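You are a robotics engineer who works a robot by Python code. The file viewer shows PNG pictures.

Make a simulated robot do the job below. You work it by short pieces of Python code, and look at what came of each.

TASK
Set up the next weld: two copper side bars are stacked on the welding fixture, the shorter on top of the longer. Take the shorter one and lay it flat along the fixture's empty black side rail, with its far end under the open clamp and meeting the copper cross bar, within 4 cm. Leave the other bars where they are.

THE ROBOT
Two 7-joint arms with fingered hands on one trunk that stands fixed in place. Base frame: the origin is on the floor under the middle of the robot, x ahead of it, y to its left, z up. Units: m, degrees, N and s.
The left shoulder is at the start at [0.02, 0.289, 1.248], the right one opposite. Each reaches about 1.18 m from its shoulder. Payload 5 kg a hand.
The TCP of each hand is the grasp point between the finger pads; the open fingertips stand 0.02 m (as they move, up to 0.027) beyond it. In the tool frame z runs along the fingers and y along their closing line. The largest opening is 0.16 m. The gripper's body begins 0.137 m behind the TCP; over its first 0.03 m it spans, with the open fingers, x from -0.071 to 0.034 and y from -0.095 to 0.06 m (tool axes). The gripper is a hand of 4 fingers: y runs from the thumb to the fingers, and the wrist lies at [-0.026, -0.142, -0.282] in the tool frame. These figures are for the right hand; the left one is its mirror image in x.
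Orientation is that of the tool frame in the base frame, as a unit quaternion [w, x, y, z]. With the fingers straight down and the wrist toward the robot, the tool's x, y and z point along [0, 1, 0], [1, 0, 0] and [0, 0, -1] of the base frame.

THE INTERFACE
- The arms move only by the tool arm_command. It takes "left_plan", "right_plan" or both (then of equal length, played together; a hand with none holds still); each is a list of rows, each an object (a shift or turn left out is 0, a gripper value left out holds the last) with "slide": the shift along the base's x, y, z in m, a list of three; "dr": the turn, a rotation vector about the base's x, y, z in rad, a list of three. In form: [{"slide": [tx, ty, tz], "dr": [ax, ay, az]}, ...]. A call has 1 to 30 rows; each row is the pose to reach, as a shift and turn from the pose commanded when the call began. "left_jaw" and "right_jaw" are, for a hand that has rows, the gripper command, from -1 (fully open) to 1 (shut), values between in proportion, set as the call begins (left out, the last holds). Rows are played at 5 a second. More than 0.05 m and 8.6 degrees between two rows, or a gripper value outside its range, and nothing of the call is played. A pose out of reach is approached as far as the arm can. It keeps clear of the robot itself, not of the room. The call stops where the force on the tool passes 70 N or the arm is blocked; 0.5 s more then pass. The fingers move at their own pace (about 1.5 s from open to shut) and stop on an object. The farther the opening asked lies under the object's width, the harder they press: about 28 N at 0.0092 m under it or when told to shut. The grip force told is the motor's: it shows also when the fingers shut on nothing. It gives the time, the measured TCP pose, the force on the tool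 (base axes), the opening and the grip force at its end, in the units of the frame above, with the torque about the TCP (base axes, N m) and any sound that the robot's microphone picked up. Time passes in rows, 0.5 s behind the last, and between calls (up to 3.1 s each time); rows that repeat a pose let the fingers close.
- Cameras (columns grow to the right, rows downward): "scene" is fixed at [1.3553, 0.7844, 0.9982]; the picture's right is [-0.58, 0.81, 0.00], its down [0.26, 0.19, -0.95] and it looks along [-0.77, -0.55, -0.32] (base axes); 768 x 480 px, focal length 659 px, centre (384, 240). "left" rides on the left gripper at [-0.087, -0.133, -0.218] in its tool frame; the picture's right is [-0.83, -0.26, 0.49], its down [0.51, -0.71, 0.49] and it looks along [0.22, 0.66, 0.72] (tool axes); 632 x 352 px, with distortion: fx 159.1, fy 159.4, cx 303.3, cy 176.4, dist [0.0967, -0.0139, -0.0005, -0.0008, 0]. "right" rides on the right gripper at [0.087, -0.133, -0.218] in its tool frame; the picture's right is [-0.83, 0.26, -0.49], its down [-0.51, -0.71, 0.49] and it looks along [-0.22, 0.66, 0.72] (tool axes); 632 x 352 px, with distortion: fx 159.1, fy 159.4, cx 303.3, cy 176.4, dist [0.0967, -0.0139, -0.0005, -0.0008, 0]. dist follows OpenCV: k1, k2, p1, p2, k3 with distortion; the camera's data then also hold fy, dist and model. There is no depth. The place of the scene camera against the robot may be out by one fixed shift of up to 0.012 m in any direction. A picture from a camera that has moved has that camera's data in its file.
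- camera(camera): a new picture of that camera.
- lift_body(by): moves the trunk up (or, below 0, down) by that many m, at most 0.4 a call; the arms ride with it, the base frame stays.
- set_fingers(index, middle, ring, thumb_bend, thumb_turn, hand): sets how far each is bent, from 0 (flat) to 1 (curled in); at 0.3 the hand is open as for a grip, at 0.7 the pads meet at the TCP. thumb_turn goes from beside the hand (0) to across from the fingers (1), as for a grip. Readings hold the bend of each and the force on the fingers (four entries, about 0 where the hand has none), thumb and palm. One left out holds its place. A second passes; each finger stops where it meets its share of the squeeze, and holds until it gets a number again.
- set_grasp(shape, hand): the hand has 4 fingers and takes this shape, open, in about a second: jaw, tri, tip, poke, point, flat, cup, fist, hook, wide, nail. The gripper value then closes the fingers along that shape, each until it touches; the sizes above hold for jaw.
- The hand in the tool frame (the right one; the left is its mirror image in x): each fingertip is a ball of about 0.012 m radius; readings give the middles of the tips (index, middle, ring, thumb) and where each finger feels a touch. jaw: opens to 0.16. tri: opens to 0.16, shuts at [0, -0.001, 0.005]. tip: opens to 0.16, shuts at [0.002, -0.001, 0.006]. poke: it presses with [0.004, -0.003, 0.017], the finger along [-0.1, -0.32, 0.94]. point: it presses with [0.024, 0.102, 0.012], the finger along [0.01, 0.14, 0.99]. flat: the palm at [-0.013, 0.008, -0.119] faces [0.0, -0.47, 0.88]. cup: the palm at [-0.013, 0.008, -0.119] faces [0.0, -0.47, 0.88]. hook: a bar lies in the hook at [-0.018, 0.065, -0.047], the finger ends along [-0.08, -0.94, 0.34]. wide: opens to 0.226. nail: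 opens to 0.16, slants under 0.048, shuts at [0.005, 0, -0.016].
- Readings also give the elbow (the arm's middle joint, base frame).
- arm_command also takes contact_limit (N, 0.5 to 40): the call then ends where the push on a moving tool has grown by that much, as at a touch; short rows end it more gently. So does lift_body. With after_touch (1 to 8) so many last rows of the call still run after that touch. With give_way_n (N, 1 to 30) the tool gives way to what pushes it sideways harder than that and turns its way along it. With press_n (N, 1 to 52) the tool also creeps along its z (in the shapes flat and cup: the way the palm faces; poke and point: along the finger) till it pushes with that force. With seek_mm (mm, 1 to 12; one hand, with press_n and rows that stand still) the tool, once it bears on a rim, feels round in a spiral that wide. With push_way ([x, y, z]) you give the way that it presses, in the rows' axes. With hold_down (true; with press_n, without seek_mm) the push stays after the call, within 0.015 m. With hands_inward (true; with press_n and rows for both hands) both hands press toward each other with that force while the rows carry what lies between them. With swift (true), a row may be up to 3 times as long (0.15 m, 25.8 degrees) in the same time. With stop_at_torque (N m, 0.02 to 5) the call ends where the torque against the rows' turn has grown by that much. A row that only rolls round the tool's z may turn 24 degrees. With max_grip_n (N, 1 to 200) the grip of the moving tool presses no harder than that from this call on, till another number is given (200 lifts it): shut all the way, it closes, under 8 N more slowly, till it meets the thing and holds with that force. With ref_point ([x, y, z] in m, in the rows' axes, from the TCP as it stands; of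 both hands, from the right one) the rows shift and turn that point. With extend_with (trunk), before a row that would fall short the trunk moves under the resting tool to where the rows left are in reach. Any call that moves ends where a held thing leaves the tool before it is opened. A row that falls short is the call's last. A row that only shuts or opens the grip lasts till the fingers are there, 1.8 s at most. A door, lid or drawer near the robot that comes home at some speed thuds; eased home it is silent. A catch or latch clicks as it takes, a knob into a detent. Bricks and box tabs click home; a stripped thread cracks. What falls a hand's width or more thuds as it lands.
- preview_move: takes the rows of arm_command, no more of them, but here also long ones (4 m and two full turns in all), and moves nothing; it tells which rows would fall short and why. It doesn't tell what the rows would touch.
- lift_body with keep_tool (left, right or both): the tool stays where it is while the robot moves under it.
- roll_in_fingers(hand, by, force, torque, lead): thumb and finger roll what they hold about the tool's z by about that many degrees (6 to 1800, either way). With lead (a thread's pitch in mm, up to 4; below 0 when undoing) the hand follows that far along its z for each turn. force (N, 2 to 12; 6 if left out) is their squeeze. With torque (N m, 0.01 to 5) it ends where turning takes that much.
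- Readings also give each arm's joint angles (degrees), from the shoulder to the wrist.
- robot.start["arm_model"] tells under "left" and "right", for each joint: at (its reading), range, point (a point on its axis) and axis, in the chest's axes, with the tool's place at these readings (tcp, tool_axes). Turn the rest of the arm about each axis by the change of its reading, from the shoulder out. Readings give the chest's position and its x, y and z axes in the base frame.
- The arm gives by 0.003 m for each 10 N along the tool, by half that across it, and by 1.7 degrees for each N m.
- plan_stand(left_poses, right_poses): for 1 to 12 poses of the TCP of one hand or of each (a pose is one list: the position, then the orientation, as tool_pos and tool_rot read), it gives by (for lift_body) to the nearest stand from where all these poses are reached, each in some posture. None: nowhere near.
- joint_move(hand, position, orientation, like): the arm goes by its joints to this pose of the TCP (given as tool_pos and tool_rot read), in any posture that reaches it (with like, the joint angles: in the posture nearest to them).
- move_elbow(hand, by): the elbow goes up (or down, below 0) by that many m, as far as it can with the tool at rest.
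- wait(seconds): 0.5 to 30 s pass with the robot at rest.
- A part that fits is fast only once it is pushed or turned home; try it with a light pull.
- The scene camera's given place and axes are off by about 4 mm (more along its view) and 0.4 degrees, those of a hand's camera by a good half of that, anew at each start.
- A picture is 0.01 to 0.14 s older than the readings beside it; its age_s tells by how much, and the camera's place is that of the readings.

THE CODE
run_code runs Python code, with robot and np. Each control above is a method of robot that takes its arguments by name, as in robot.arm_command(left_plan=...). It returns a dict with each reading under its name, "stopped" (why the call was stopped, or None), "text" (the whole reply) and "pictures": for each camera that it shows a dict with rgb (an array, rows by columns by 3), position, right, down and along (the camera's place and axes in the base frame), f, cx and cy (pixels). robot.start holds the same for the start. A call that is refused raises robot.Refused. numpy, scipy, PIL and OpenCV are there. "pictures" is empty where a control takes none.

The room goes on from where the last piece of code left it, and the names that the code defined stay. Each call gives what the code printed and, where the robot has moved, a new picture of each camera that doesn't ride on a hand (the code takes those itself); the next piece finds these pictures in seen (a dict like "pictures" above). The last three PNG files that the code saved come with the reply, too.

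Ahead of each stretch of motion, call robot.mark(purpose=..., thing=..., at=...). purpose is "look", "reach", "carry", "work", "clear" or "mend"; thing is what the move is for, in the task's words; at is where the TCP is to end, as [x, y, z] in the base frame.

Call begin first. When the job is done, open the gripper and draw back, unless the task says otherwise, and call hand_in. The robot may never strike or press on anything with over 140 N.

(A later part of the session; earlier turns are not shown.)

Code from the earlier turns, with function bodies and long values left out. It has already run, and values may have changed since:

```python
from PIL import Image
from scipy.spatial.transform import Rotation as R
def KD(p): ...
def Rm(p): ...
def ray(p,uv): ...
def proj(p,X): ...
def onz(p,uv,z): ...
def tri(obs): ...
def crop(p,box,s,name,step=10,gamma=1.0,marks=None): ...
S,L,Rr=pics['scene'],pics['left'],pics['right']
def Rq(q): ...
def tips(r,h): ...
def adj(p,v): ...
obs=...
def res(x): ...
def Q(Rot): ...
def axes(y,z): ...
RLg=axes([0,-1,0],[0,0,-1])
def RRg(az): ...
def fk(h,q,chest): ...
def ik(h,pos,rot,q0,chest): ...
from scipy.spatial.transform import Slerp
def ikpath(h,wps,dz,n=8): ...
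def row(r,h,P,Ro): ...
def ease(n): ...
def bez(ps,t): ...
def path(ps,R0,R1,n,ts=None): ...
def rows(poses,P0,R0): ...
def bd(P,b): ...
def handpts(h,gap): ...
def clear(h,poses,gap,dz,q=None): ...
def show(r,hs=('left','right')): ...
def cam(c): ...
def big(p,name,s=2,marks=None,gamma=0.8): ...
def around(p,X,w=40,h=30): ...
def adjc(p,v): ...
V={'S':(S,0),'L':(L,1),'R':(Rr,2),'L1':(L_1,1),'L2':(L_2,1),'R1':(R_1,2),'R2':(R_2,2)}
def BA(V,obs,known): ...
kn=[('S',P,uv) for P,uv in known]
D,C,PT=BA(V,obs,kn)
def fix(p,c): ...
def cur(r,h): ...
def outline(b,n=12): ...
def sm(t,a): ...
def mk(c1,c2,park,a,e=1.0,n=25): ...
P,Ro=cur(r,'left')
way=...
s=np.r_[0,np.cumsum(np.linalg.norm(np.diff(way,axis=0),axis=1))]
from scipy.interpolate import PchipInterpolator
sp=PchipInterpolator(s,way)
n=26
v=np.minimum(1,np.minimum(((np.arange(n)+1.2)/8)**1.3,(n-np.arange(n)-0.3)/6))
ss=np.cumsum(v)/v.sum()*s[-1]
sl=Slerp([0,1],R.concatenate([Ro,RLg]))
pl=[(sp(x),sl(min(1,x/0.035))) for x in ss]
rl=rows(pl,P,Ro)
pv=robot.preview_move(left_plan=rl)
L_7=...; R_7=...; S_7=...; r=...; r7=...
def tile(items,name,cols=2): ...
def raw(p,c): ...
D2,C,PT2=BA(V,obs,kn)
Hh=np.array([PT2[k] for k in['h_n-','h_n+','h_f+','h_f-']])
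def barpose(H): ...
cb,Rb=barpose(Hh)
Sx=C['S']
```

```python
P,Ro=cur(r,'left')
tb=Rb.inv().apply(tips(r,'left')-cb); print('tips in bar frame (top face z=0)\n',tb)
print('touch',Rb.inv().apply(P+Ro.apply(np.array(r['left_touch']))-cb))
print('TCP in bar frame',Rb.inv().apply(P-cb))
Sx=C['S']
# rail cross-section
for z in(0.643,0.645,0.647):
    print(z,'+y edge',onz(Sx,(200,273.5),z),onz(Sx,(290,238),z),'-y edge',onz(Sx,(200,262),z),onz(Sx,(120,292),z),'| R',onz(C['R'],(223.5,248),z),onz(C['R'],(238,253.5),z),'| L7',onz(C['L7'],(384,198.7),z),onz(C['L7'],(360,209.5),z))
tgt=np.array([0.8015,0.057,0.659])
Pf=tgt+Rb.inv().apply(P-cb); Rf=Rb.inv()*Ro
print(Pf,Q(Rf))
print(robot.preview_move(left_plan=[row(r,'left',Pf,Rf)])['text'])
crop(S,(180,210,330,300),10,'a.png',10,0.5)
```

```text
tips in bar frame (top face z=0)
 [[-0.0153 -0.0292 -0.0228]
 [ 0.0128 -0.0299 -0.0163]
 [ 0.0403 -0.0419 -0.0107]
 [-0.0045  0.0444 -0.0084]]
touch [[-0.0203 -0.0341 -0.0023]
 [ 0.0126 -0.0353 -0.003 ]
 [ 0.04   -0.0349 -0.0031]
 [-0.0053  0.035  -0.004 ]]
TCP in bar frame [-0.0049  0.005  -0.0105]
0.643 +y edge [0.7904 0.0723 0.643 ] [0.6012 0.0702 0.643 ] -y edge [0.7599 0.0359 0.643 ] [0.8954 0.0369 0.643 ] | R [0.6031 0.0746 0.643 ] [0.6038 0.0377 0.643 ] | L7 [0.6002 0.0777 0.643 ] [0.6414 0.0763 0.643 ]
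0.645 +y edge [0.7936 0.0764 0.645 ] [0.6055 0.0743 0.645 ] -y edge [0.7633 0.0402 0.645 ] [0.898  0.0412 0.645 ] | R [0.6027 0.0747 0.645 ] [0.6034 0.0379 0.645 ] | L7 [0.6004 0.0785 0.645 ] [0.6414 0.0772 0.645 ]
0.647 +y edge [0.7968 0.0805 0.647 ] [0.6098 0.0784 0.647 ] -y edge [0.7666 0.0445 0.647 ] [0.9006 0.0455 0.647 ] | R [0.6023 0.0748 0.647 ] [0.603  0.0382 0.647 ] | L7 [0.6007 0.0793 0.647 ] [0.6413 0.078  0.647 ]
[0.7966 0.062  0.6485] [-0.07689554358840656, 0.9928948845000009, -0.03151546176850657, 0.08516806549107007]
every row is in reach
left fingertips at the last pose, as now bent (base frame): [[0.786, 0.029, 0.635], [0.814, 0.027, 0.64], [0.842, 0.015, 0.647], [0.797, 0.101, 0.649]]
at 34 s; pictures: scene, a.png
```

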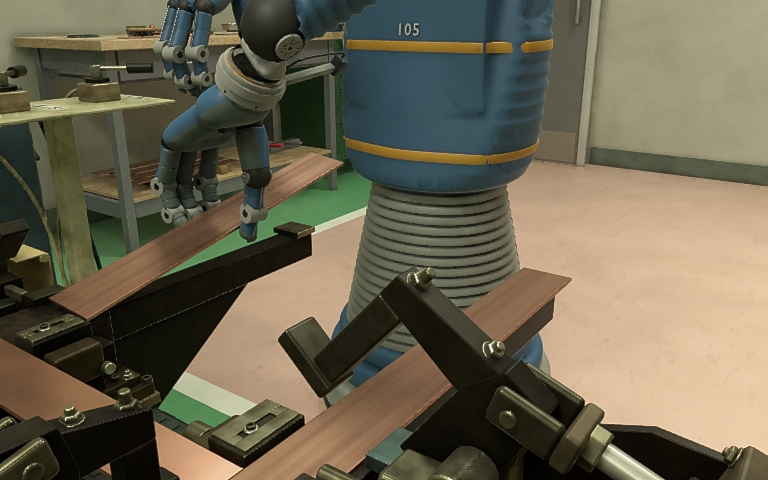

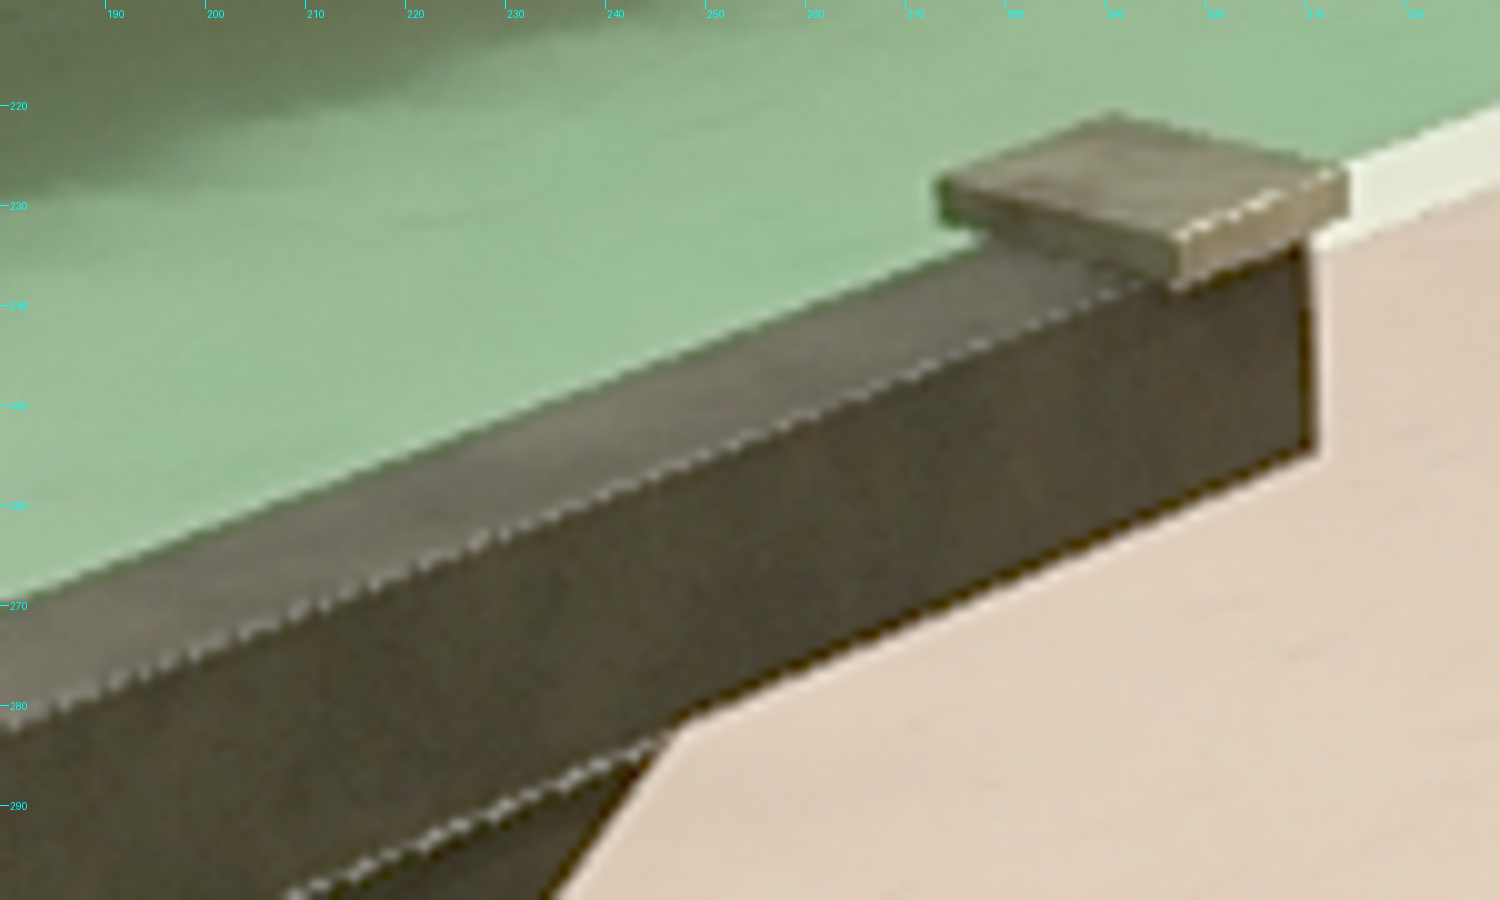

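```python
HALF=0.263
def barpath(r,cb,Rb,Fs,Rend,ts,rt=None):
    P,Ro=cur(r,'left'); F0=cb+Rb.apply([HALF,0,0])
    pin=Rb.inv().apply(P-F0); Rin=Rb.inv()*Ro
    sl=Slerp([0,1],R.concatenate([Rb,Rend])); out=[]
    for t in ts:
        Rt=sl(min(1,t if rt is None else rt(t))); F=bez([F0]+list(Fs),t)
        out.append((F+Rt.apply(pin),Rt*Rin))
    return out
pl=barpath(r,cb,Rb,[[0.986,0.063,0.682],[0.990,0.057,0.680]],R.identity(),ease(10))
P,Ro=cur(r,'left'); rl=rows(pl,P,Ro); print(pl[-1][0])
robot.mark(purpose='carry',thing='shorter copper side bar, levelled over the empty rail',at=pl[-1][0].tolist())
r=robot.arm_command(left_plan=rl)
show(r,['left']); print(r['left_fingertips'],r.get('left_touch'))
r8=r; D=D2
L_8,R_8,S_8=[fix(cam(c),c) for c in('left','right','scene')]
def predbar(rA,cb,Rb,rB):
    PA,RA=cur(rA,'left');PB,RB=cur(rB,'left');dR_=RB*RA.inv()
    return PB+dR_.apply(cb-PA),dR_*Rb
def corners(c,Rb,w=0.0347): return c+Rb.apply([[-HALF,-w,0],[-HALF,w,0],[HALF,w,0],[HALF,-w,0]])
c8,Rb8=predbar(r7,cb,Rb,r8); K8=corners(c8,Rb8); print(K8)
def endtiles(K,Sx,Lx,Rx,name):
    n_,f_=K[:2].mean(0),K[2:].mean(0)
    tile([(Sx,around(Sx,f_,50,37),8,proj(Sx,K)),(Sx,around(Sx,n_,50,37),8,proj(Sx,K)),(Lx,around(Lx,f_,50,37),8,proj(Lx,K)),(Lx,around(Lx,n_,50,37),8,proj(Lx,K)),(Rx,around(Rx,f_,50,37),8,proj(Rx,K)),(Rx,around(Rx,n_,50,37),8,proj(Rx,K))],name)
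endtiles(K8,S_8,L_8,R_8,'a.png')
```

```text
max step 0.0052 2.0
[0.7221 0.062  0.6695]
t 36.2 stopped None chest [0.0103, 0.0012, 1.1228]
left pos [0.7225, 0.062, 0.6685] rot [-0.077, 0.993, -0.032, 0.083] F [0.4, -0.7, -15.2] T [0.11, 0.13, 0.01] gap 0.0534 grip 28.3
   ff [15.8, 1.7, 4.6, 0.0, 21.7, 0.1] elbow [0.4481, 0.3818, 1.2192] q [105.8, 15.2, 41.3, 79.4, -31.7, -29.2, -72.5]
   tips [[0.712, 0.0278, 0.6563], [0.7401, 0.027, 0.6627], [0.7676, 0.015, 0.6681], [0.7229, 0.1014, 0.6706]]
[[-0.0097, 0.0362, 0.0051], [0.0191, 0.0345, 0.0035], [0.0479, 0.0441, 0.0011], [-0.0023, -0.0392, 0.0038]] [[-0.011, 0.0388, -0.0154], [0.0209, 0.0381, -0.0094], [0.0486, 0.0373, -0.0056], [-0.0011, -0.0297, -0.0029]]
[[0.4644 0.0224 0.6802]
 [0.4644 0.0918 0.6802]
 [0.9904 0.0915 0.6779]
 [0.9904 0.0221 0.6778]]
at 36 s; pictures: scene, a.png
```

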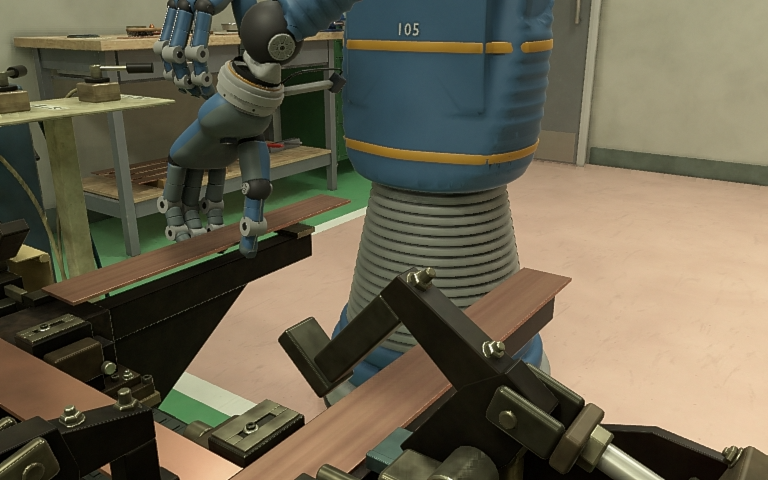

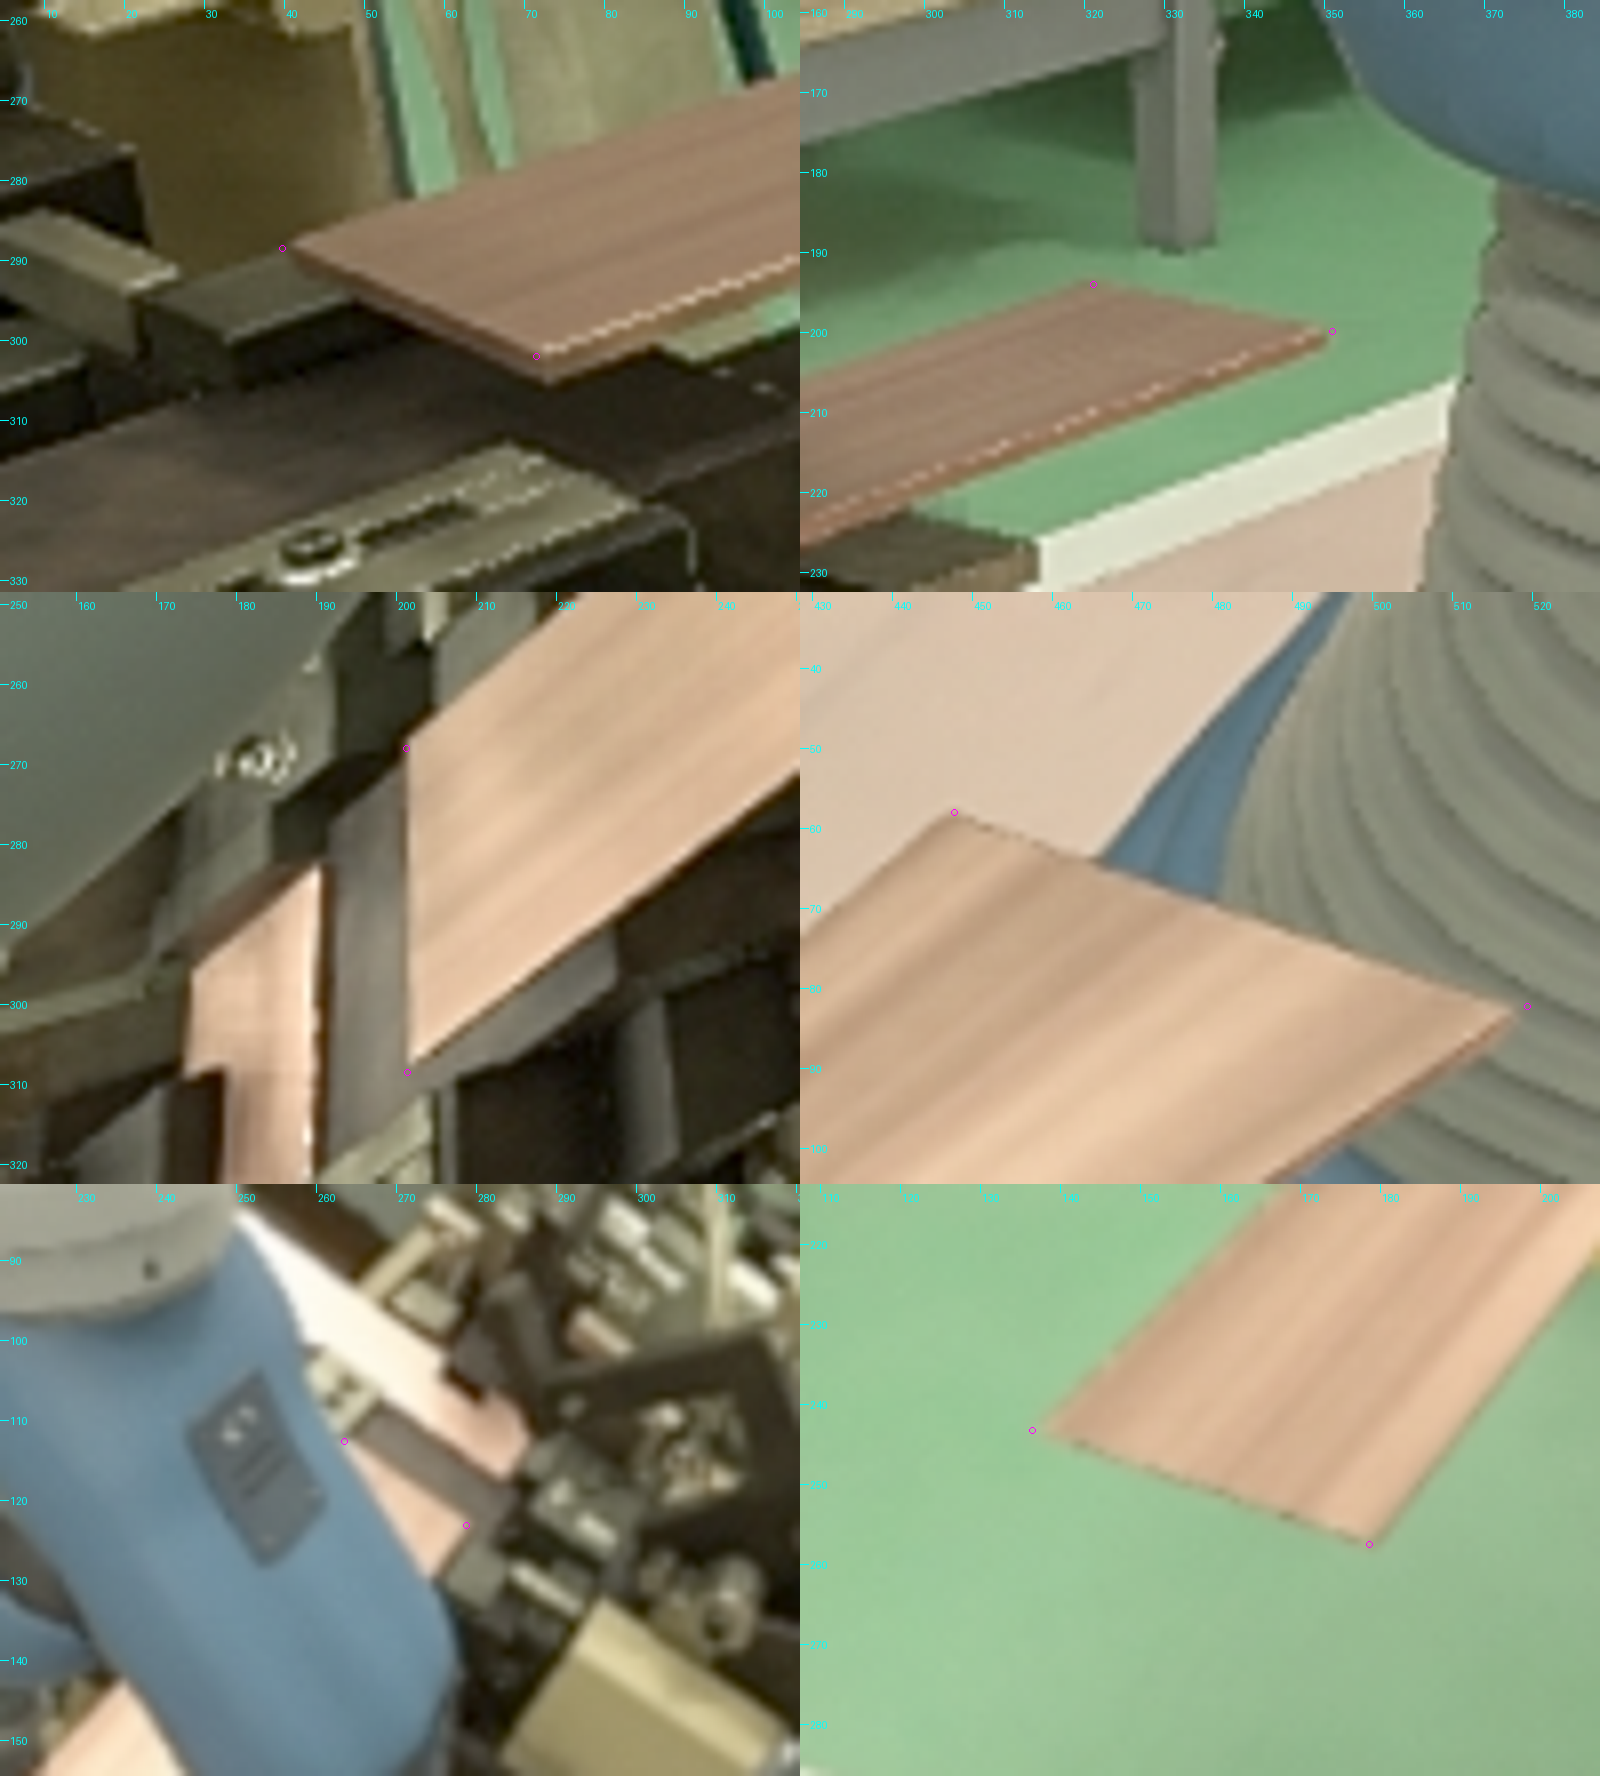

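```python
pl=barpath(r,c8,Rb8,[[1.045,0.057,0.678],[1.0605,0.057,0.6655]],R.identity(),ease(10))
P,Ro=cur(r,'left'); rl=rows(pl,P,Ro); print(pl[-1][0])
robot.mark(purpose='carry',thing='shorter copper side bar, far end under the open clamp to the cross bar',at=[0.798,0.062,0.648])
r=robot.arm_command(left_plan=rl)
show(r,['left']); print(r['left_fingertips'],r.get('left_touch'))
r9=r
L_9,R_9,S_9=[fix(cam(c),c) for c in('left','right','scene')]
c9,Rb9=predbar(r7,cb,Rb,r9); K9=corners(c9,Rb9); print(K9)
endtiles(K9,S_9,L_9,R_9,'a.png')
```

```text
max step 0.0124 0.0
[0.7926 0.062  0.655 ]
t 38.6 stopped None chest [0.0097, -0.0017, 1.123]
left pos [0.7897, 0.0606, 0.6542] rot [-0.077, 0.993, -0.031, 0.087] F [-1.6, -3.3, -14.6] T [0.05, 0.12, 0.03] gap 0.0534 grip 28.1
   ff [17.2, 1.9, 5.1, 0.1, 21.6, 0.0] elbow [0.4598, 0.3543, 1.1637] q [98.4, 11.8, 45.7, 62.0, -29.7, -38.2, -79.0]
   tips [[0.7783, 0.0267, 0.6415], [0.8074, 0.0257, 0.6485], [0.8349, 0.0137, 0.6542], [0.7904, 0.0988, 0.6564]]
[[-0.0108, 0.036, 0.0053], [0.0191, 0.0345, 0.0035], [0.0479, 0.0441, 0.0011], [-0.0018, -0.0381, 0.0036]] [[-0.0103, 0.0364, -0.0111], [0.021, 0.0381, -0.0093], [0.0492, 0.0371, -0.0052], [-0.0012, -0.0298, -0.0018]]
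[[0.5316 0.0207 0.6638]
 [0.5315 0.0901 0.6638]
 [1.0575 0.0905 0.6657]
 [1.0576 0.0211 0.6657]]
at 39 s; pictures: scene, a.png
```

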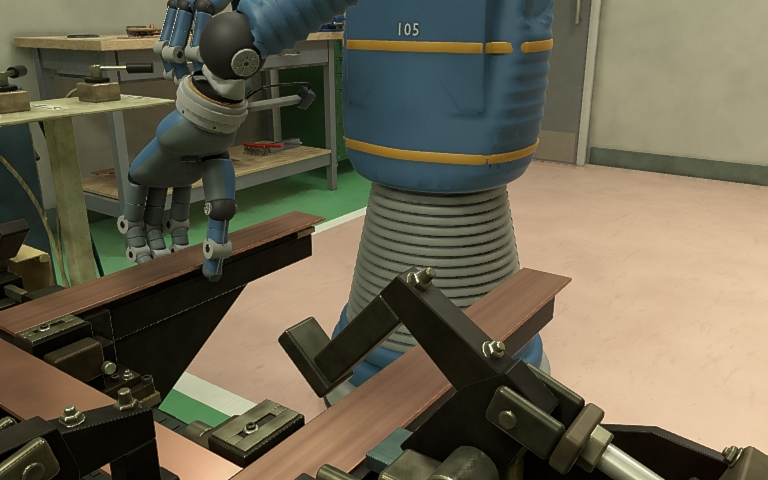

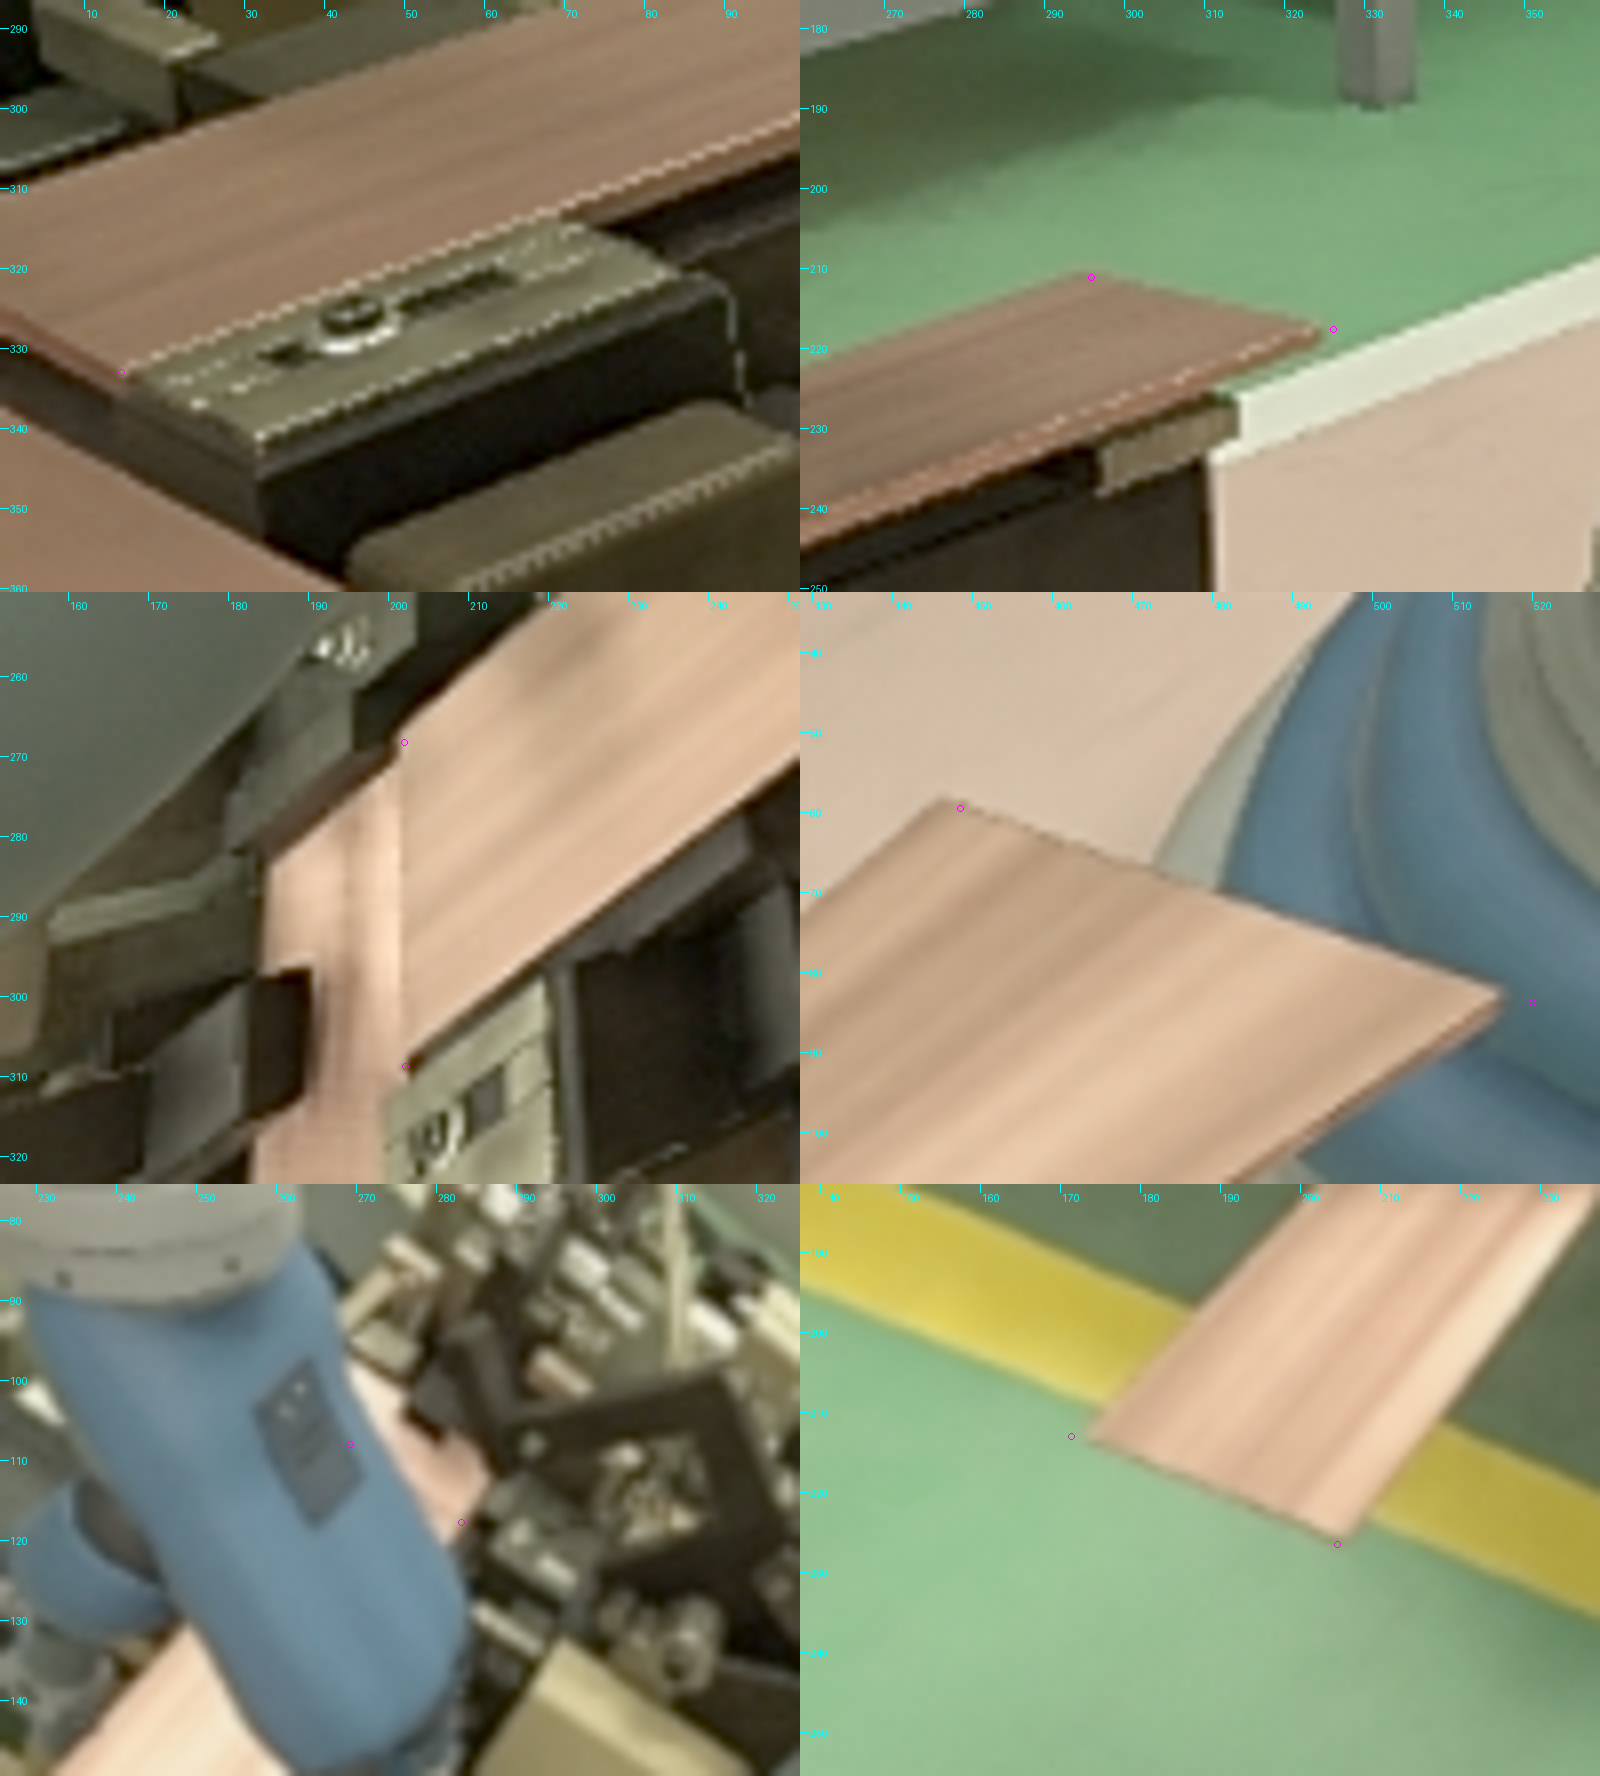

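```python
robot.mark(purpose='carry',thing='shorter copper side bar, set down on the rail against the cross bar',at=[0.798,0.061,0.648])
r=robot.arm_command(left_plan=[{'slide':s} for s in([0.0015,0,-0.0025],[0.003,0,-0.005],[0.0045,0,-0.007],[0.0065,0,-0.008],[0.0085,0,-0.0085])])
show(r,['left']); print(r['left_fingertips'],r.get('left_touch'))
r10=r
L_10,R_10,S_10=[fix(cam(c),c) for c in('left','right','scene')]
c10,Rb10=predbar(r7,cb,Rb,r10); K10=corners(c10,Rb10); print(K10)
endtiles(K10,S_10,L_10,R_10,'a.png')
```

```text
t 39.9 stopped None chest [0.0101, 0.0005, 1.1234]
left pos [0.7993, 0.0608, 0.6477] rot [-0.078, 0.993, -0.031, 0.087] F [-2.7, -3.0, -9.4] T [0.07, 0.2, 0.0] gap 0.0534 grip 28.0
   ff [17.2, 1.9, 4.8, 0.0, 20.6, 0.0] elbow [0.4642, 0.348, 1.1521] q [96.8, 11.0, 46.3, 58.8, -29.3, -39.5, -80.3]
   tips [[0.7879, 0.0269, 0.635], [0.817, 0.0259, 0.642], [0.8445, 0.0139, 0.6476], [0.8, 0.099, 0.65]]
[[-0.0108, 0.036, 0.0053], [0.0191, 0.0345, 0.0035], [0.0479, 0.0441, 0.0011], [-0.0018, -0.0381, 0.0036]] [[-0.0111, 0.0366, -0.0088], [0.0212, 0.0363, -0.0082], [0.0493, 0.037, -0.005], [-0.0023, -0.0293, -0.003]]
[[0.5412 0.0208 0.6572]
 [0.5411 0.0902 0.6573]
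 [1.0671 0.0907 0.6593]
 [1.0672 0.0213 0.6592]]
at 40 s; pictures: scene, a.png
```

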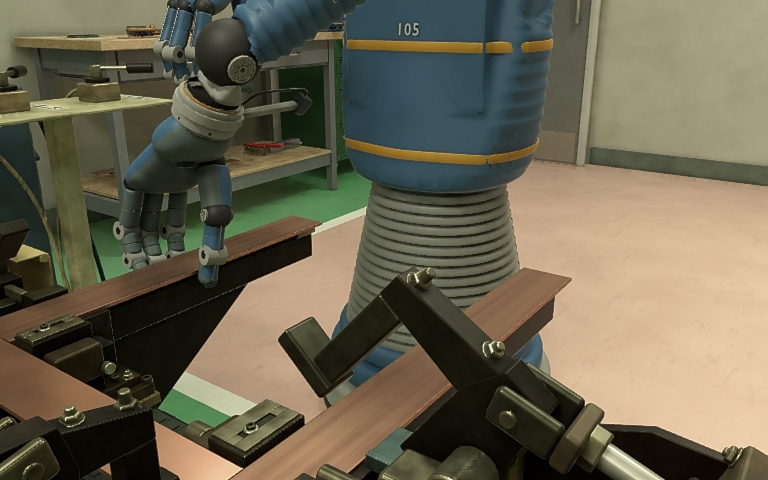

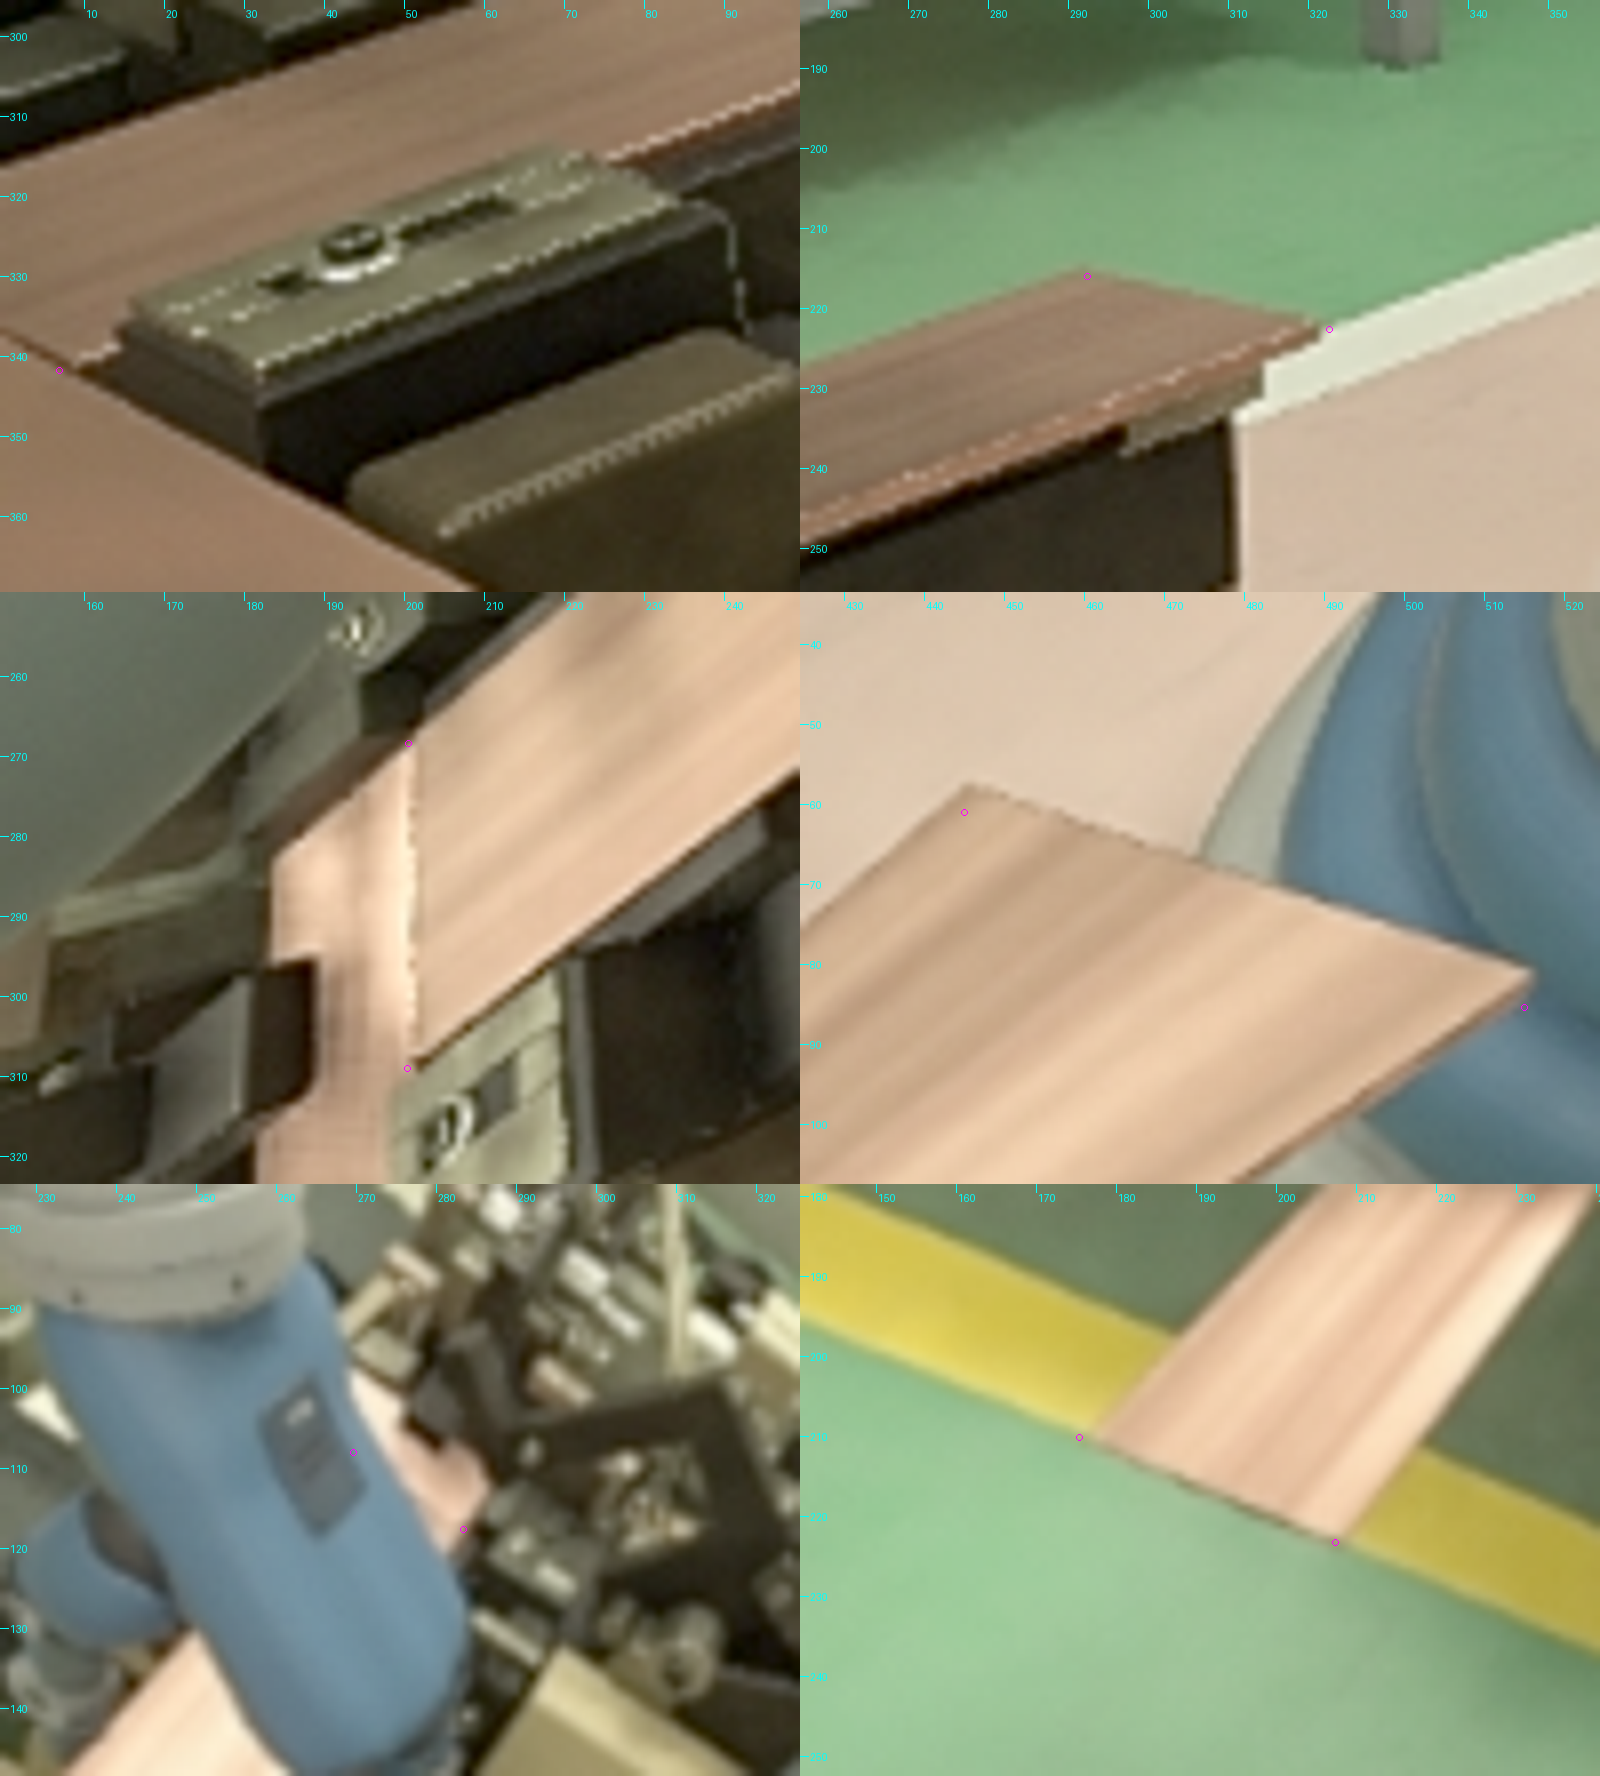

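```python
robot.mark(purpose='clear',thing='shorter copper side bar (left hand lets go)',at=[0.70,0.24,0.85])
r=robot.arm_command(left_plan=[{'slide':[0.0005,0,-0.002]},{'slide':[0.0005,0,-0.003]},{'slide':[0.0005,0,-0.003]}],left_jaw=-0.55)
show(r,['left']); print(r['left_fingertips'],r.get('left_touch'))
r11=r
L_11,R_11,S_11=[fix(cam(c),c) for c in('left','right','scene')]
Kt=corners(np.array([0.8035,0.057,0.659]),R.identity())
endtiles(Kt,S_11,L_11,R_11,'a.png')
```

```text
t 41.4 stopped None chest [0.0097, -0.0007, 1.1233]
left pos [0.8022, 0.0632, 0.6436] rot [-0.077, 0.993, -0.031, 0.088] F [0.9, -0.4, -0.4] T [0.01, -0.02, 0.01] gap 0.1255 grip 0.0
   ff [0.0, 0.0, 0.0, 0.1, 0.0, 0.0] elbow [0.4636, 0.3487, 1.148] q [96.0, 10.8, 46.5, 57.9, -29.3, -39.5, -80.9]
   tips [[0.7904, -0.008, 0.6228], [0.8195, -0.0099, 0.6281], [0.8463, -0.0143, 0.6388], [0.8071, 0.1376, 0.6518]]
[[-0.0098, 0.0741, 0.0076], [0.0199, 0.0737, 0.0074], [0.0483, 0.0751, 0.0011], [0.0006, -0.0749, 0.0039]] None
at 41 s; pictures: scene, a.png
```

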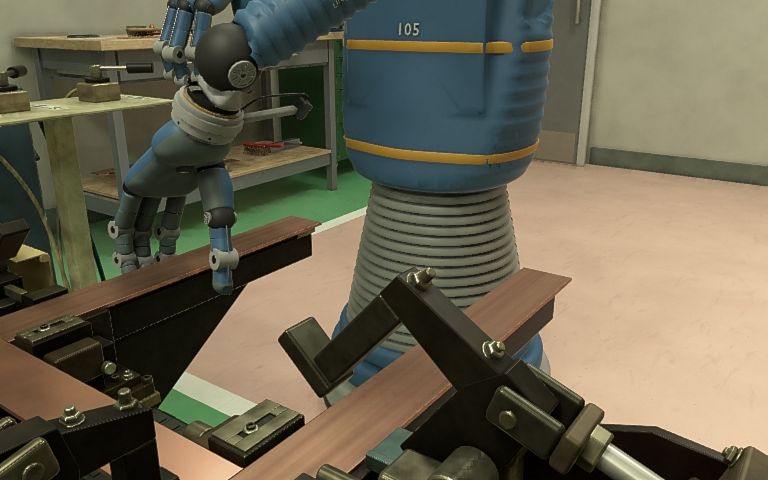

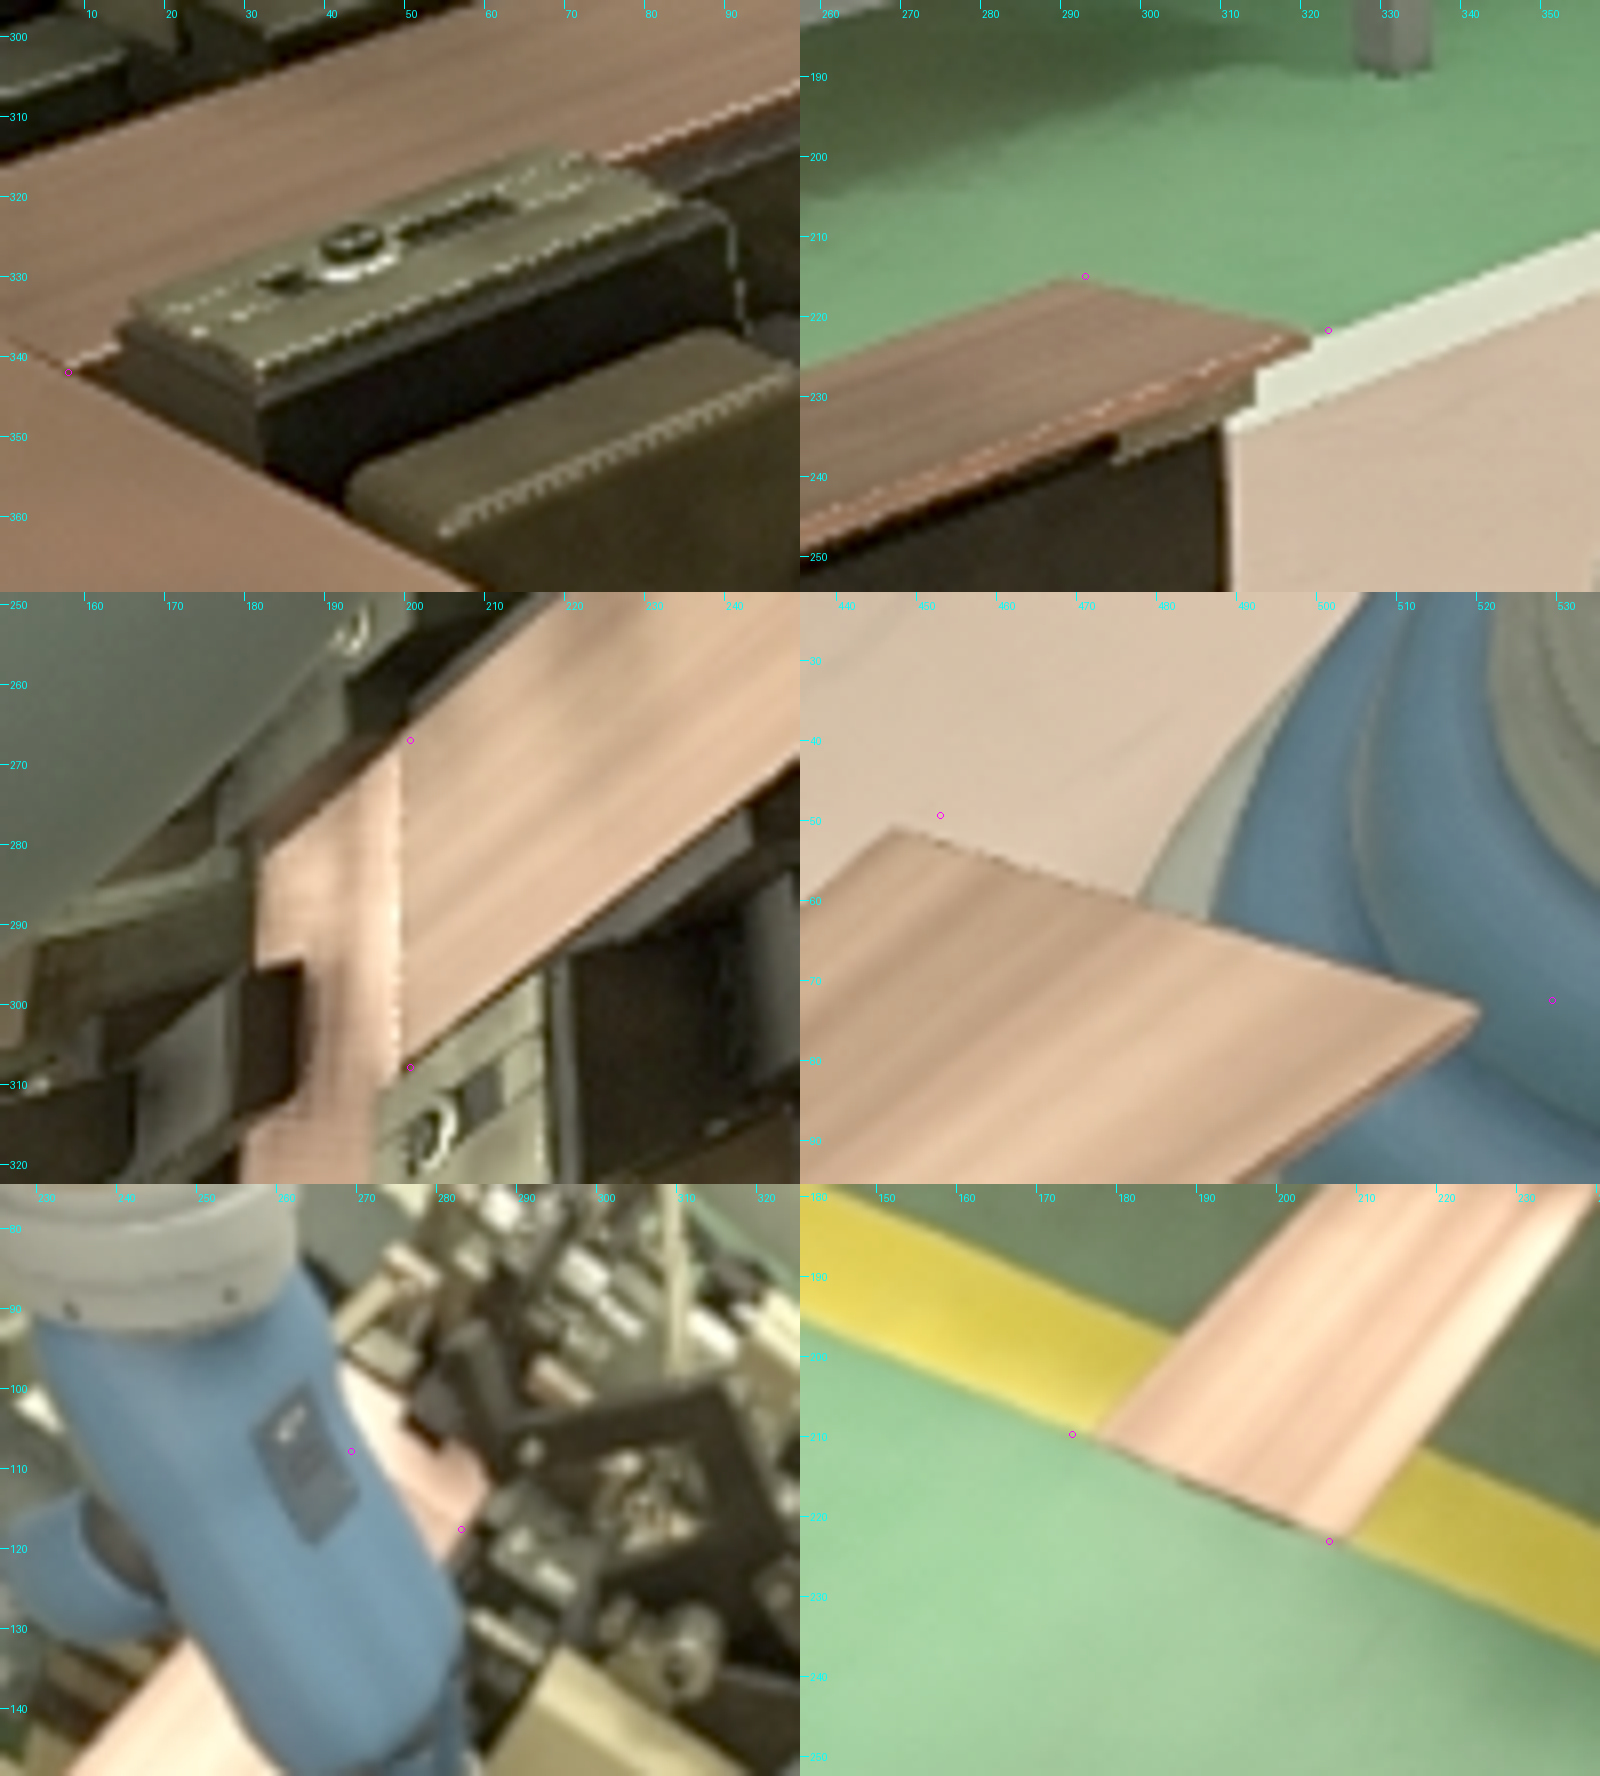

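```python
P,Ro=cur(r,'left'); end=np.array([0.66,0.27,0.87])
pl=path([P,P+[0,-0.003,0.13],[0.77,0.09,0.85],end],Ro,RLg,15)
print([p.round(3).tolist() for p,_ in pl[:6]])
robot.mark(purpose='clear',thing='shorter copper side bar (left hand draws back)',at=end.tolist())
r=robot.arm_command(left_plan=rows(pl,P,Ro))
show(r)
L_12,R_12,S_12=[fix(cam(c),c) for c in('left','right','scene')]
crop(R_12,(150,70,350,240),7,'a.png',10,0.65,proj(R_12,Kt))
big(L_12,'b.png',2,proj(L_12,Kt))
d=np.abs(S_12['rgb'].astype(int)-S['rgb'].astype(int)).max(2)
Image.fromarray(np.clip(d*4,0,255).astype(np.uint8)).resize((1536,960)).save('c.png')
Sx=C['S']; print('near end',onz(Sx,(290.5,215.3),0.659),onz(Sx,(321.5,222.3),0.659),'far +y corner',onz(Sx,(7.5,341.3),0.659))
```

```text
[[0.802, 0.063, 0.651], [0.802, 0.063, 0.669], [0.8, 0.064, 0.696], [0.797, 0.068, 0.724], [0.791, 0.073, 0.749], [0.784, 0.082, 0.772]]
max step 0.0393 1.2
t 45.7 stopped None chest [0.0088, 0.0015, 1.1255]
left pos [0.6587, 0.2697, 0.8681] rot [-0.002, 1.0, -0.002, 0.001] F [-0.3, 0.6, 0.1] T [-0.03, 0.05, -0.03] gap 0.1256 grip 0.0
   ff [0.0, 0.1, 0.1, 0.0, 0.0, 0.1] elbow [0.3198, 0.5815, 1.2854] q [121.9, 43.9, 44.2, 87.9, -27.1, -55.8, -77.8]
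   tips [[0.6486, 0.1957, 0.8602], [0.6783, 0.196, 0.8604], [0.7067, 0.1944, 0.8668], [0.6596, 0.3446, 0.8645]]
right pos [0.5582, -0.1087, 0.8793] rot [0.001, 0.707, 0.708, -0.002] F [0.3, -0.1, 0.0] T [0.02, -0.03, -0.01] gap 0.0657 grip 0.1
   ff [0.1, 0.1, 0.1, 0.1, 0.0, 0.0] elbow [0.3406, -0.4909, 1.3662] q [129.9, 30.4, 53.4, 131.4, 66.5, 62.7, -74.1]
   tips [[0.6039, -0.0982, 0.8727], [0.6045, -0.1279, 0.8735], [0.6054, -0.1569, 0.8793], [0.5099, -0.1079, 0.8749]]
near end [0.544  0.0191 0.659 ] [0.5442 0.0903 0.659 ] far +y corner [1.0659 0.0894 0.659 ]
at 46 s; pictures: scene, a.png, b.png, c.png
```

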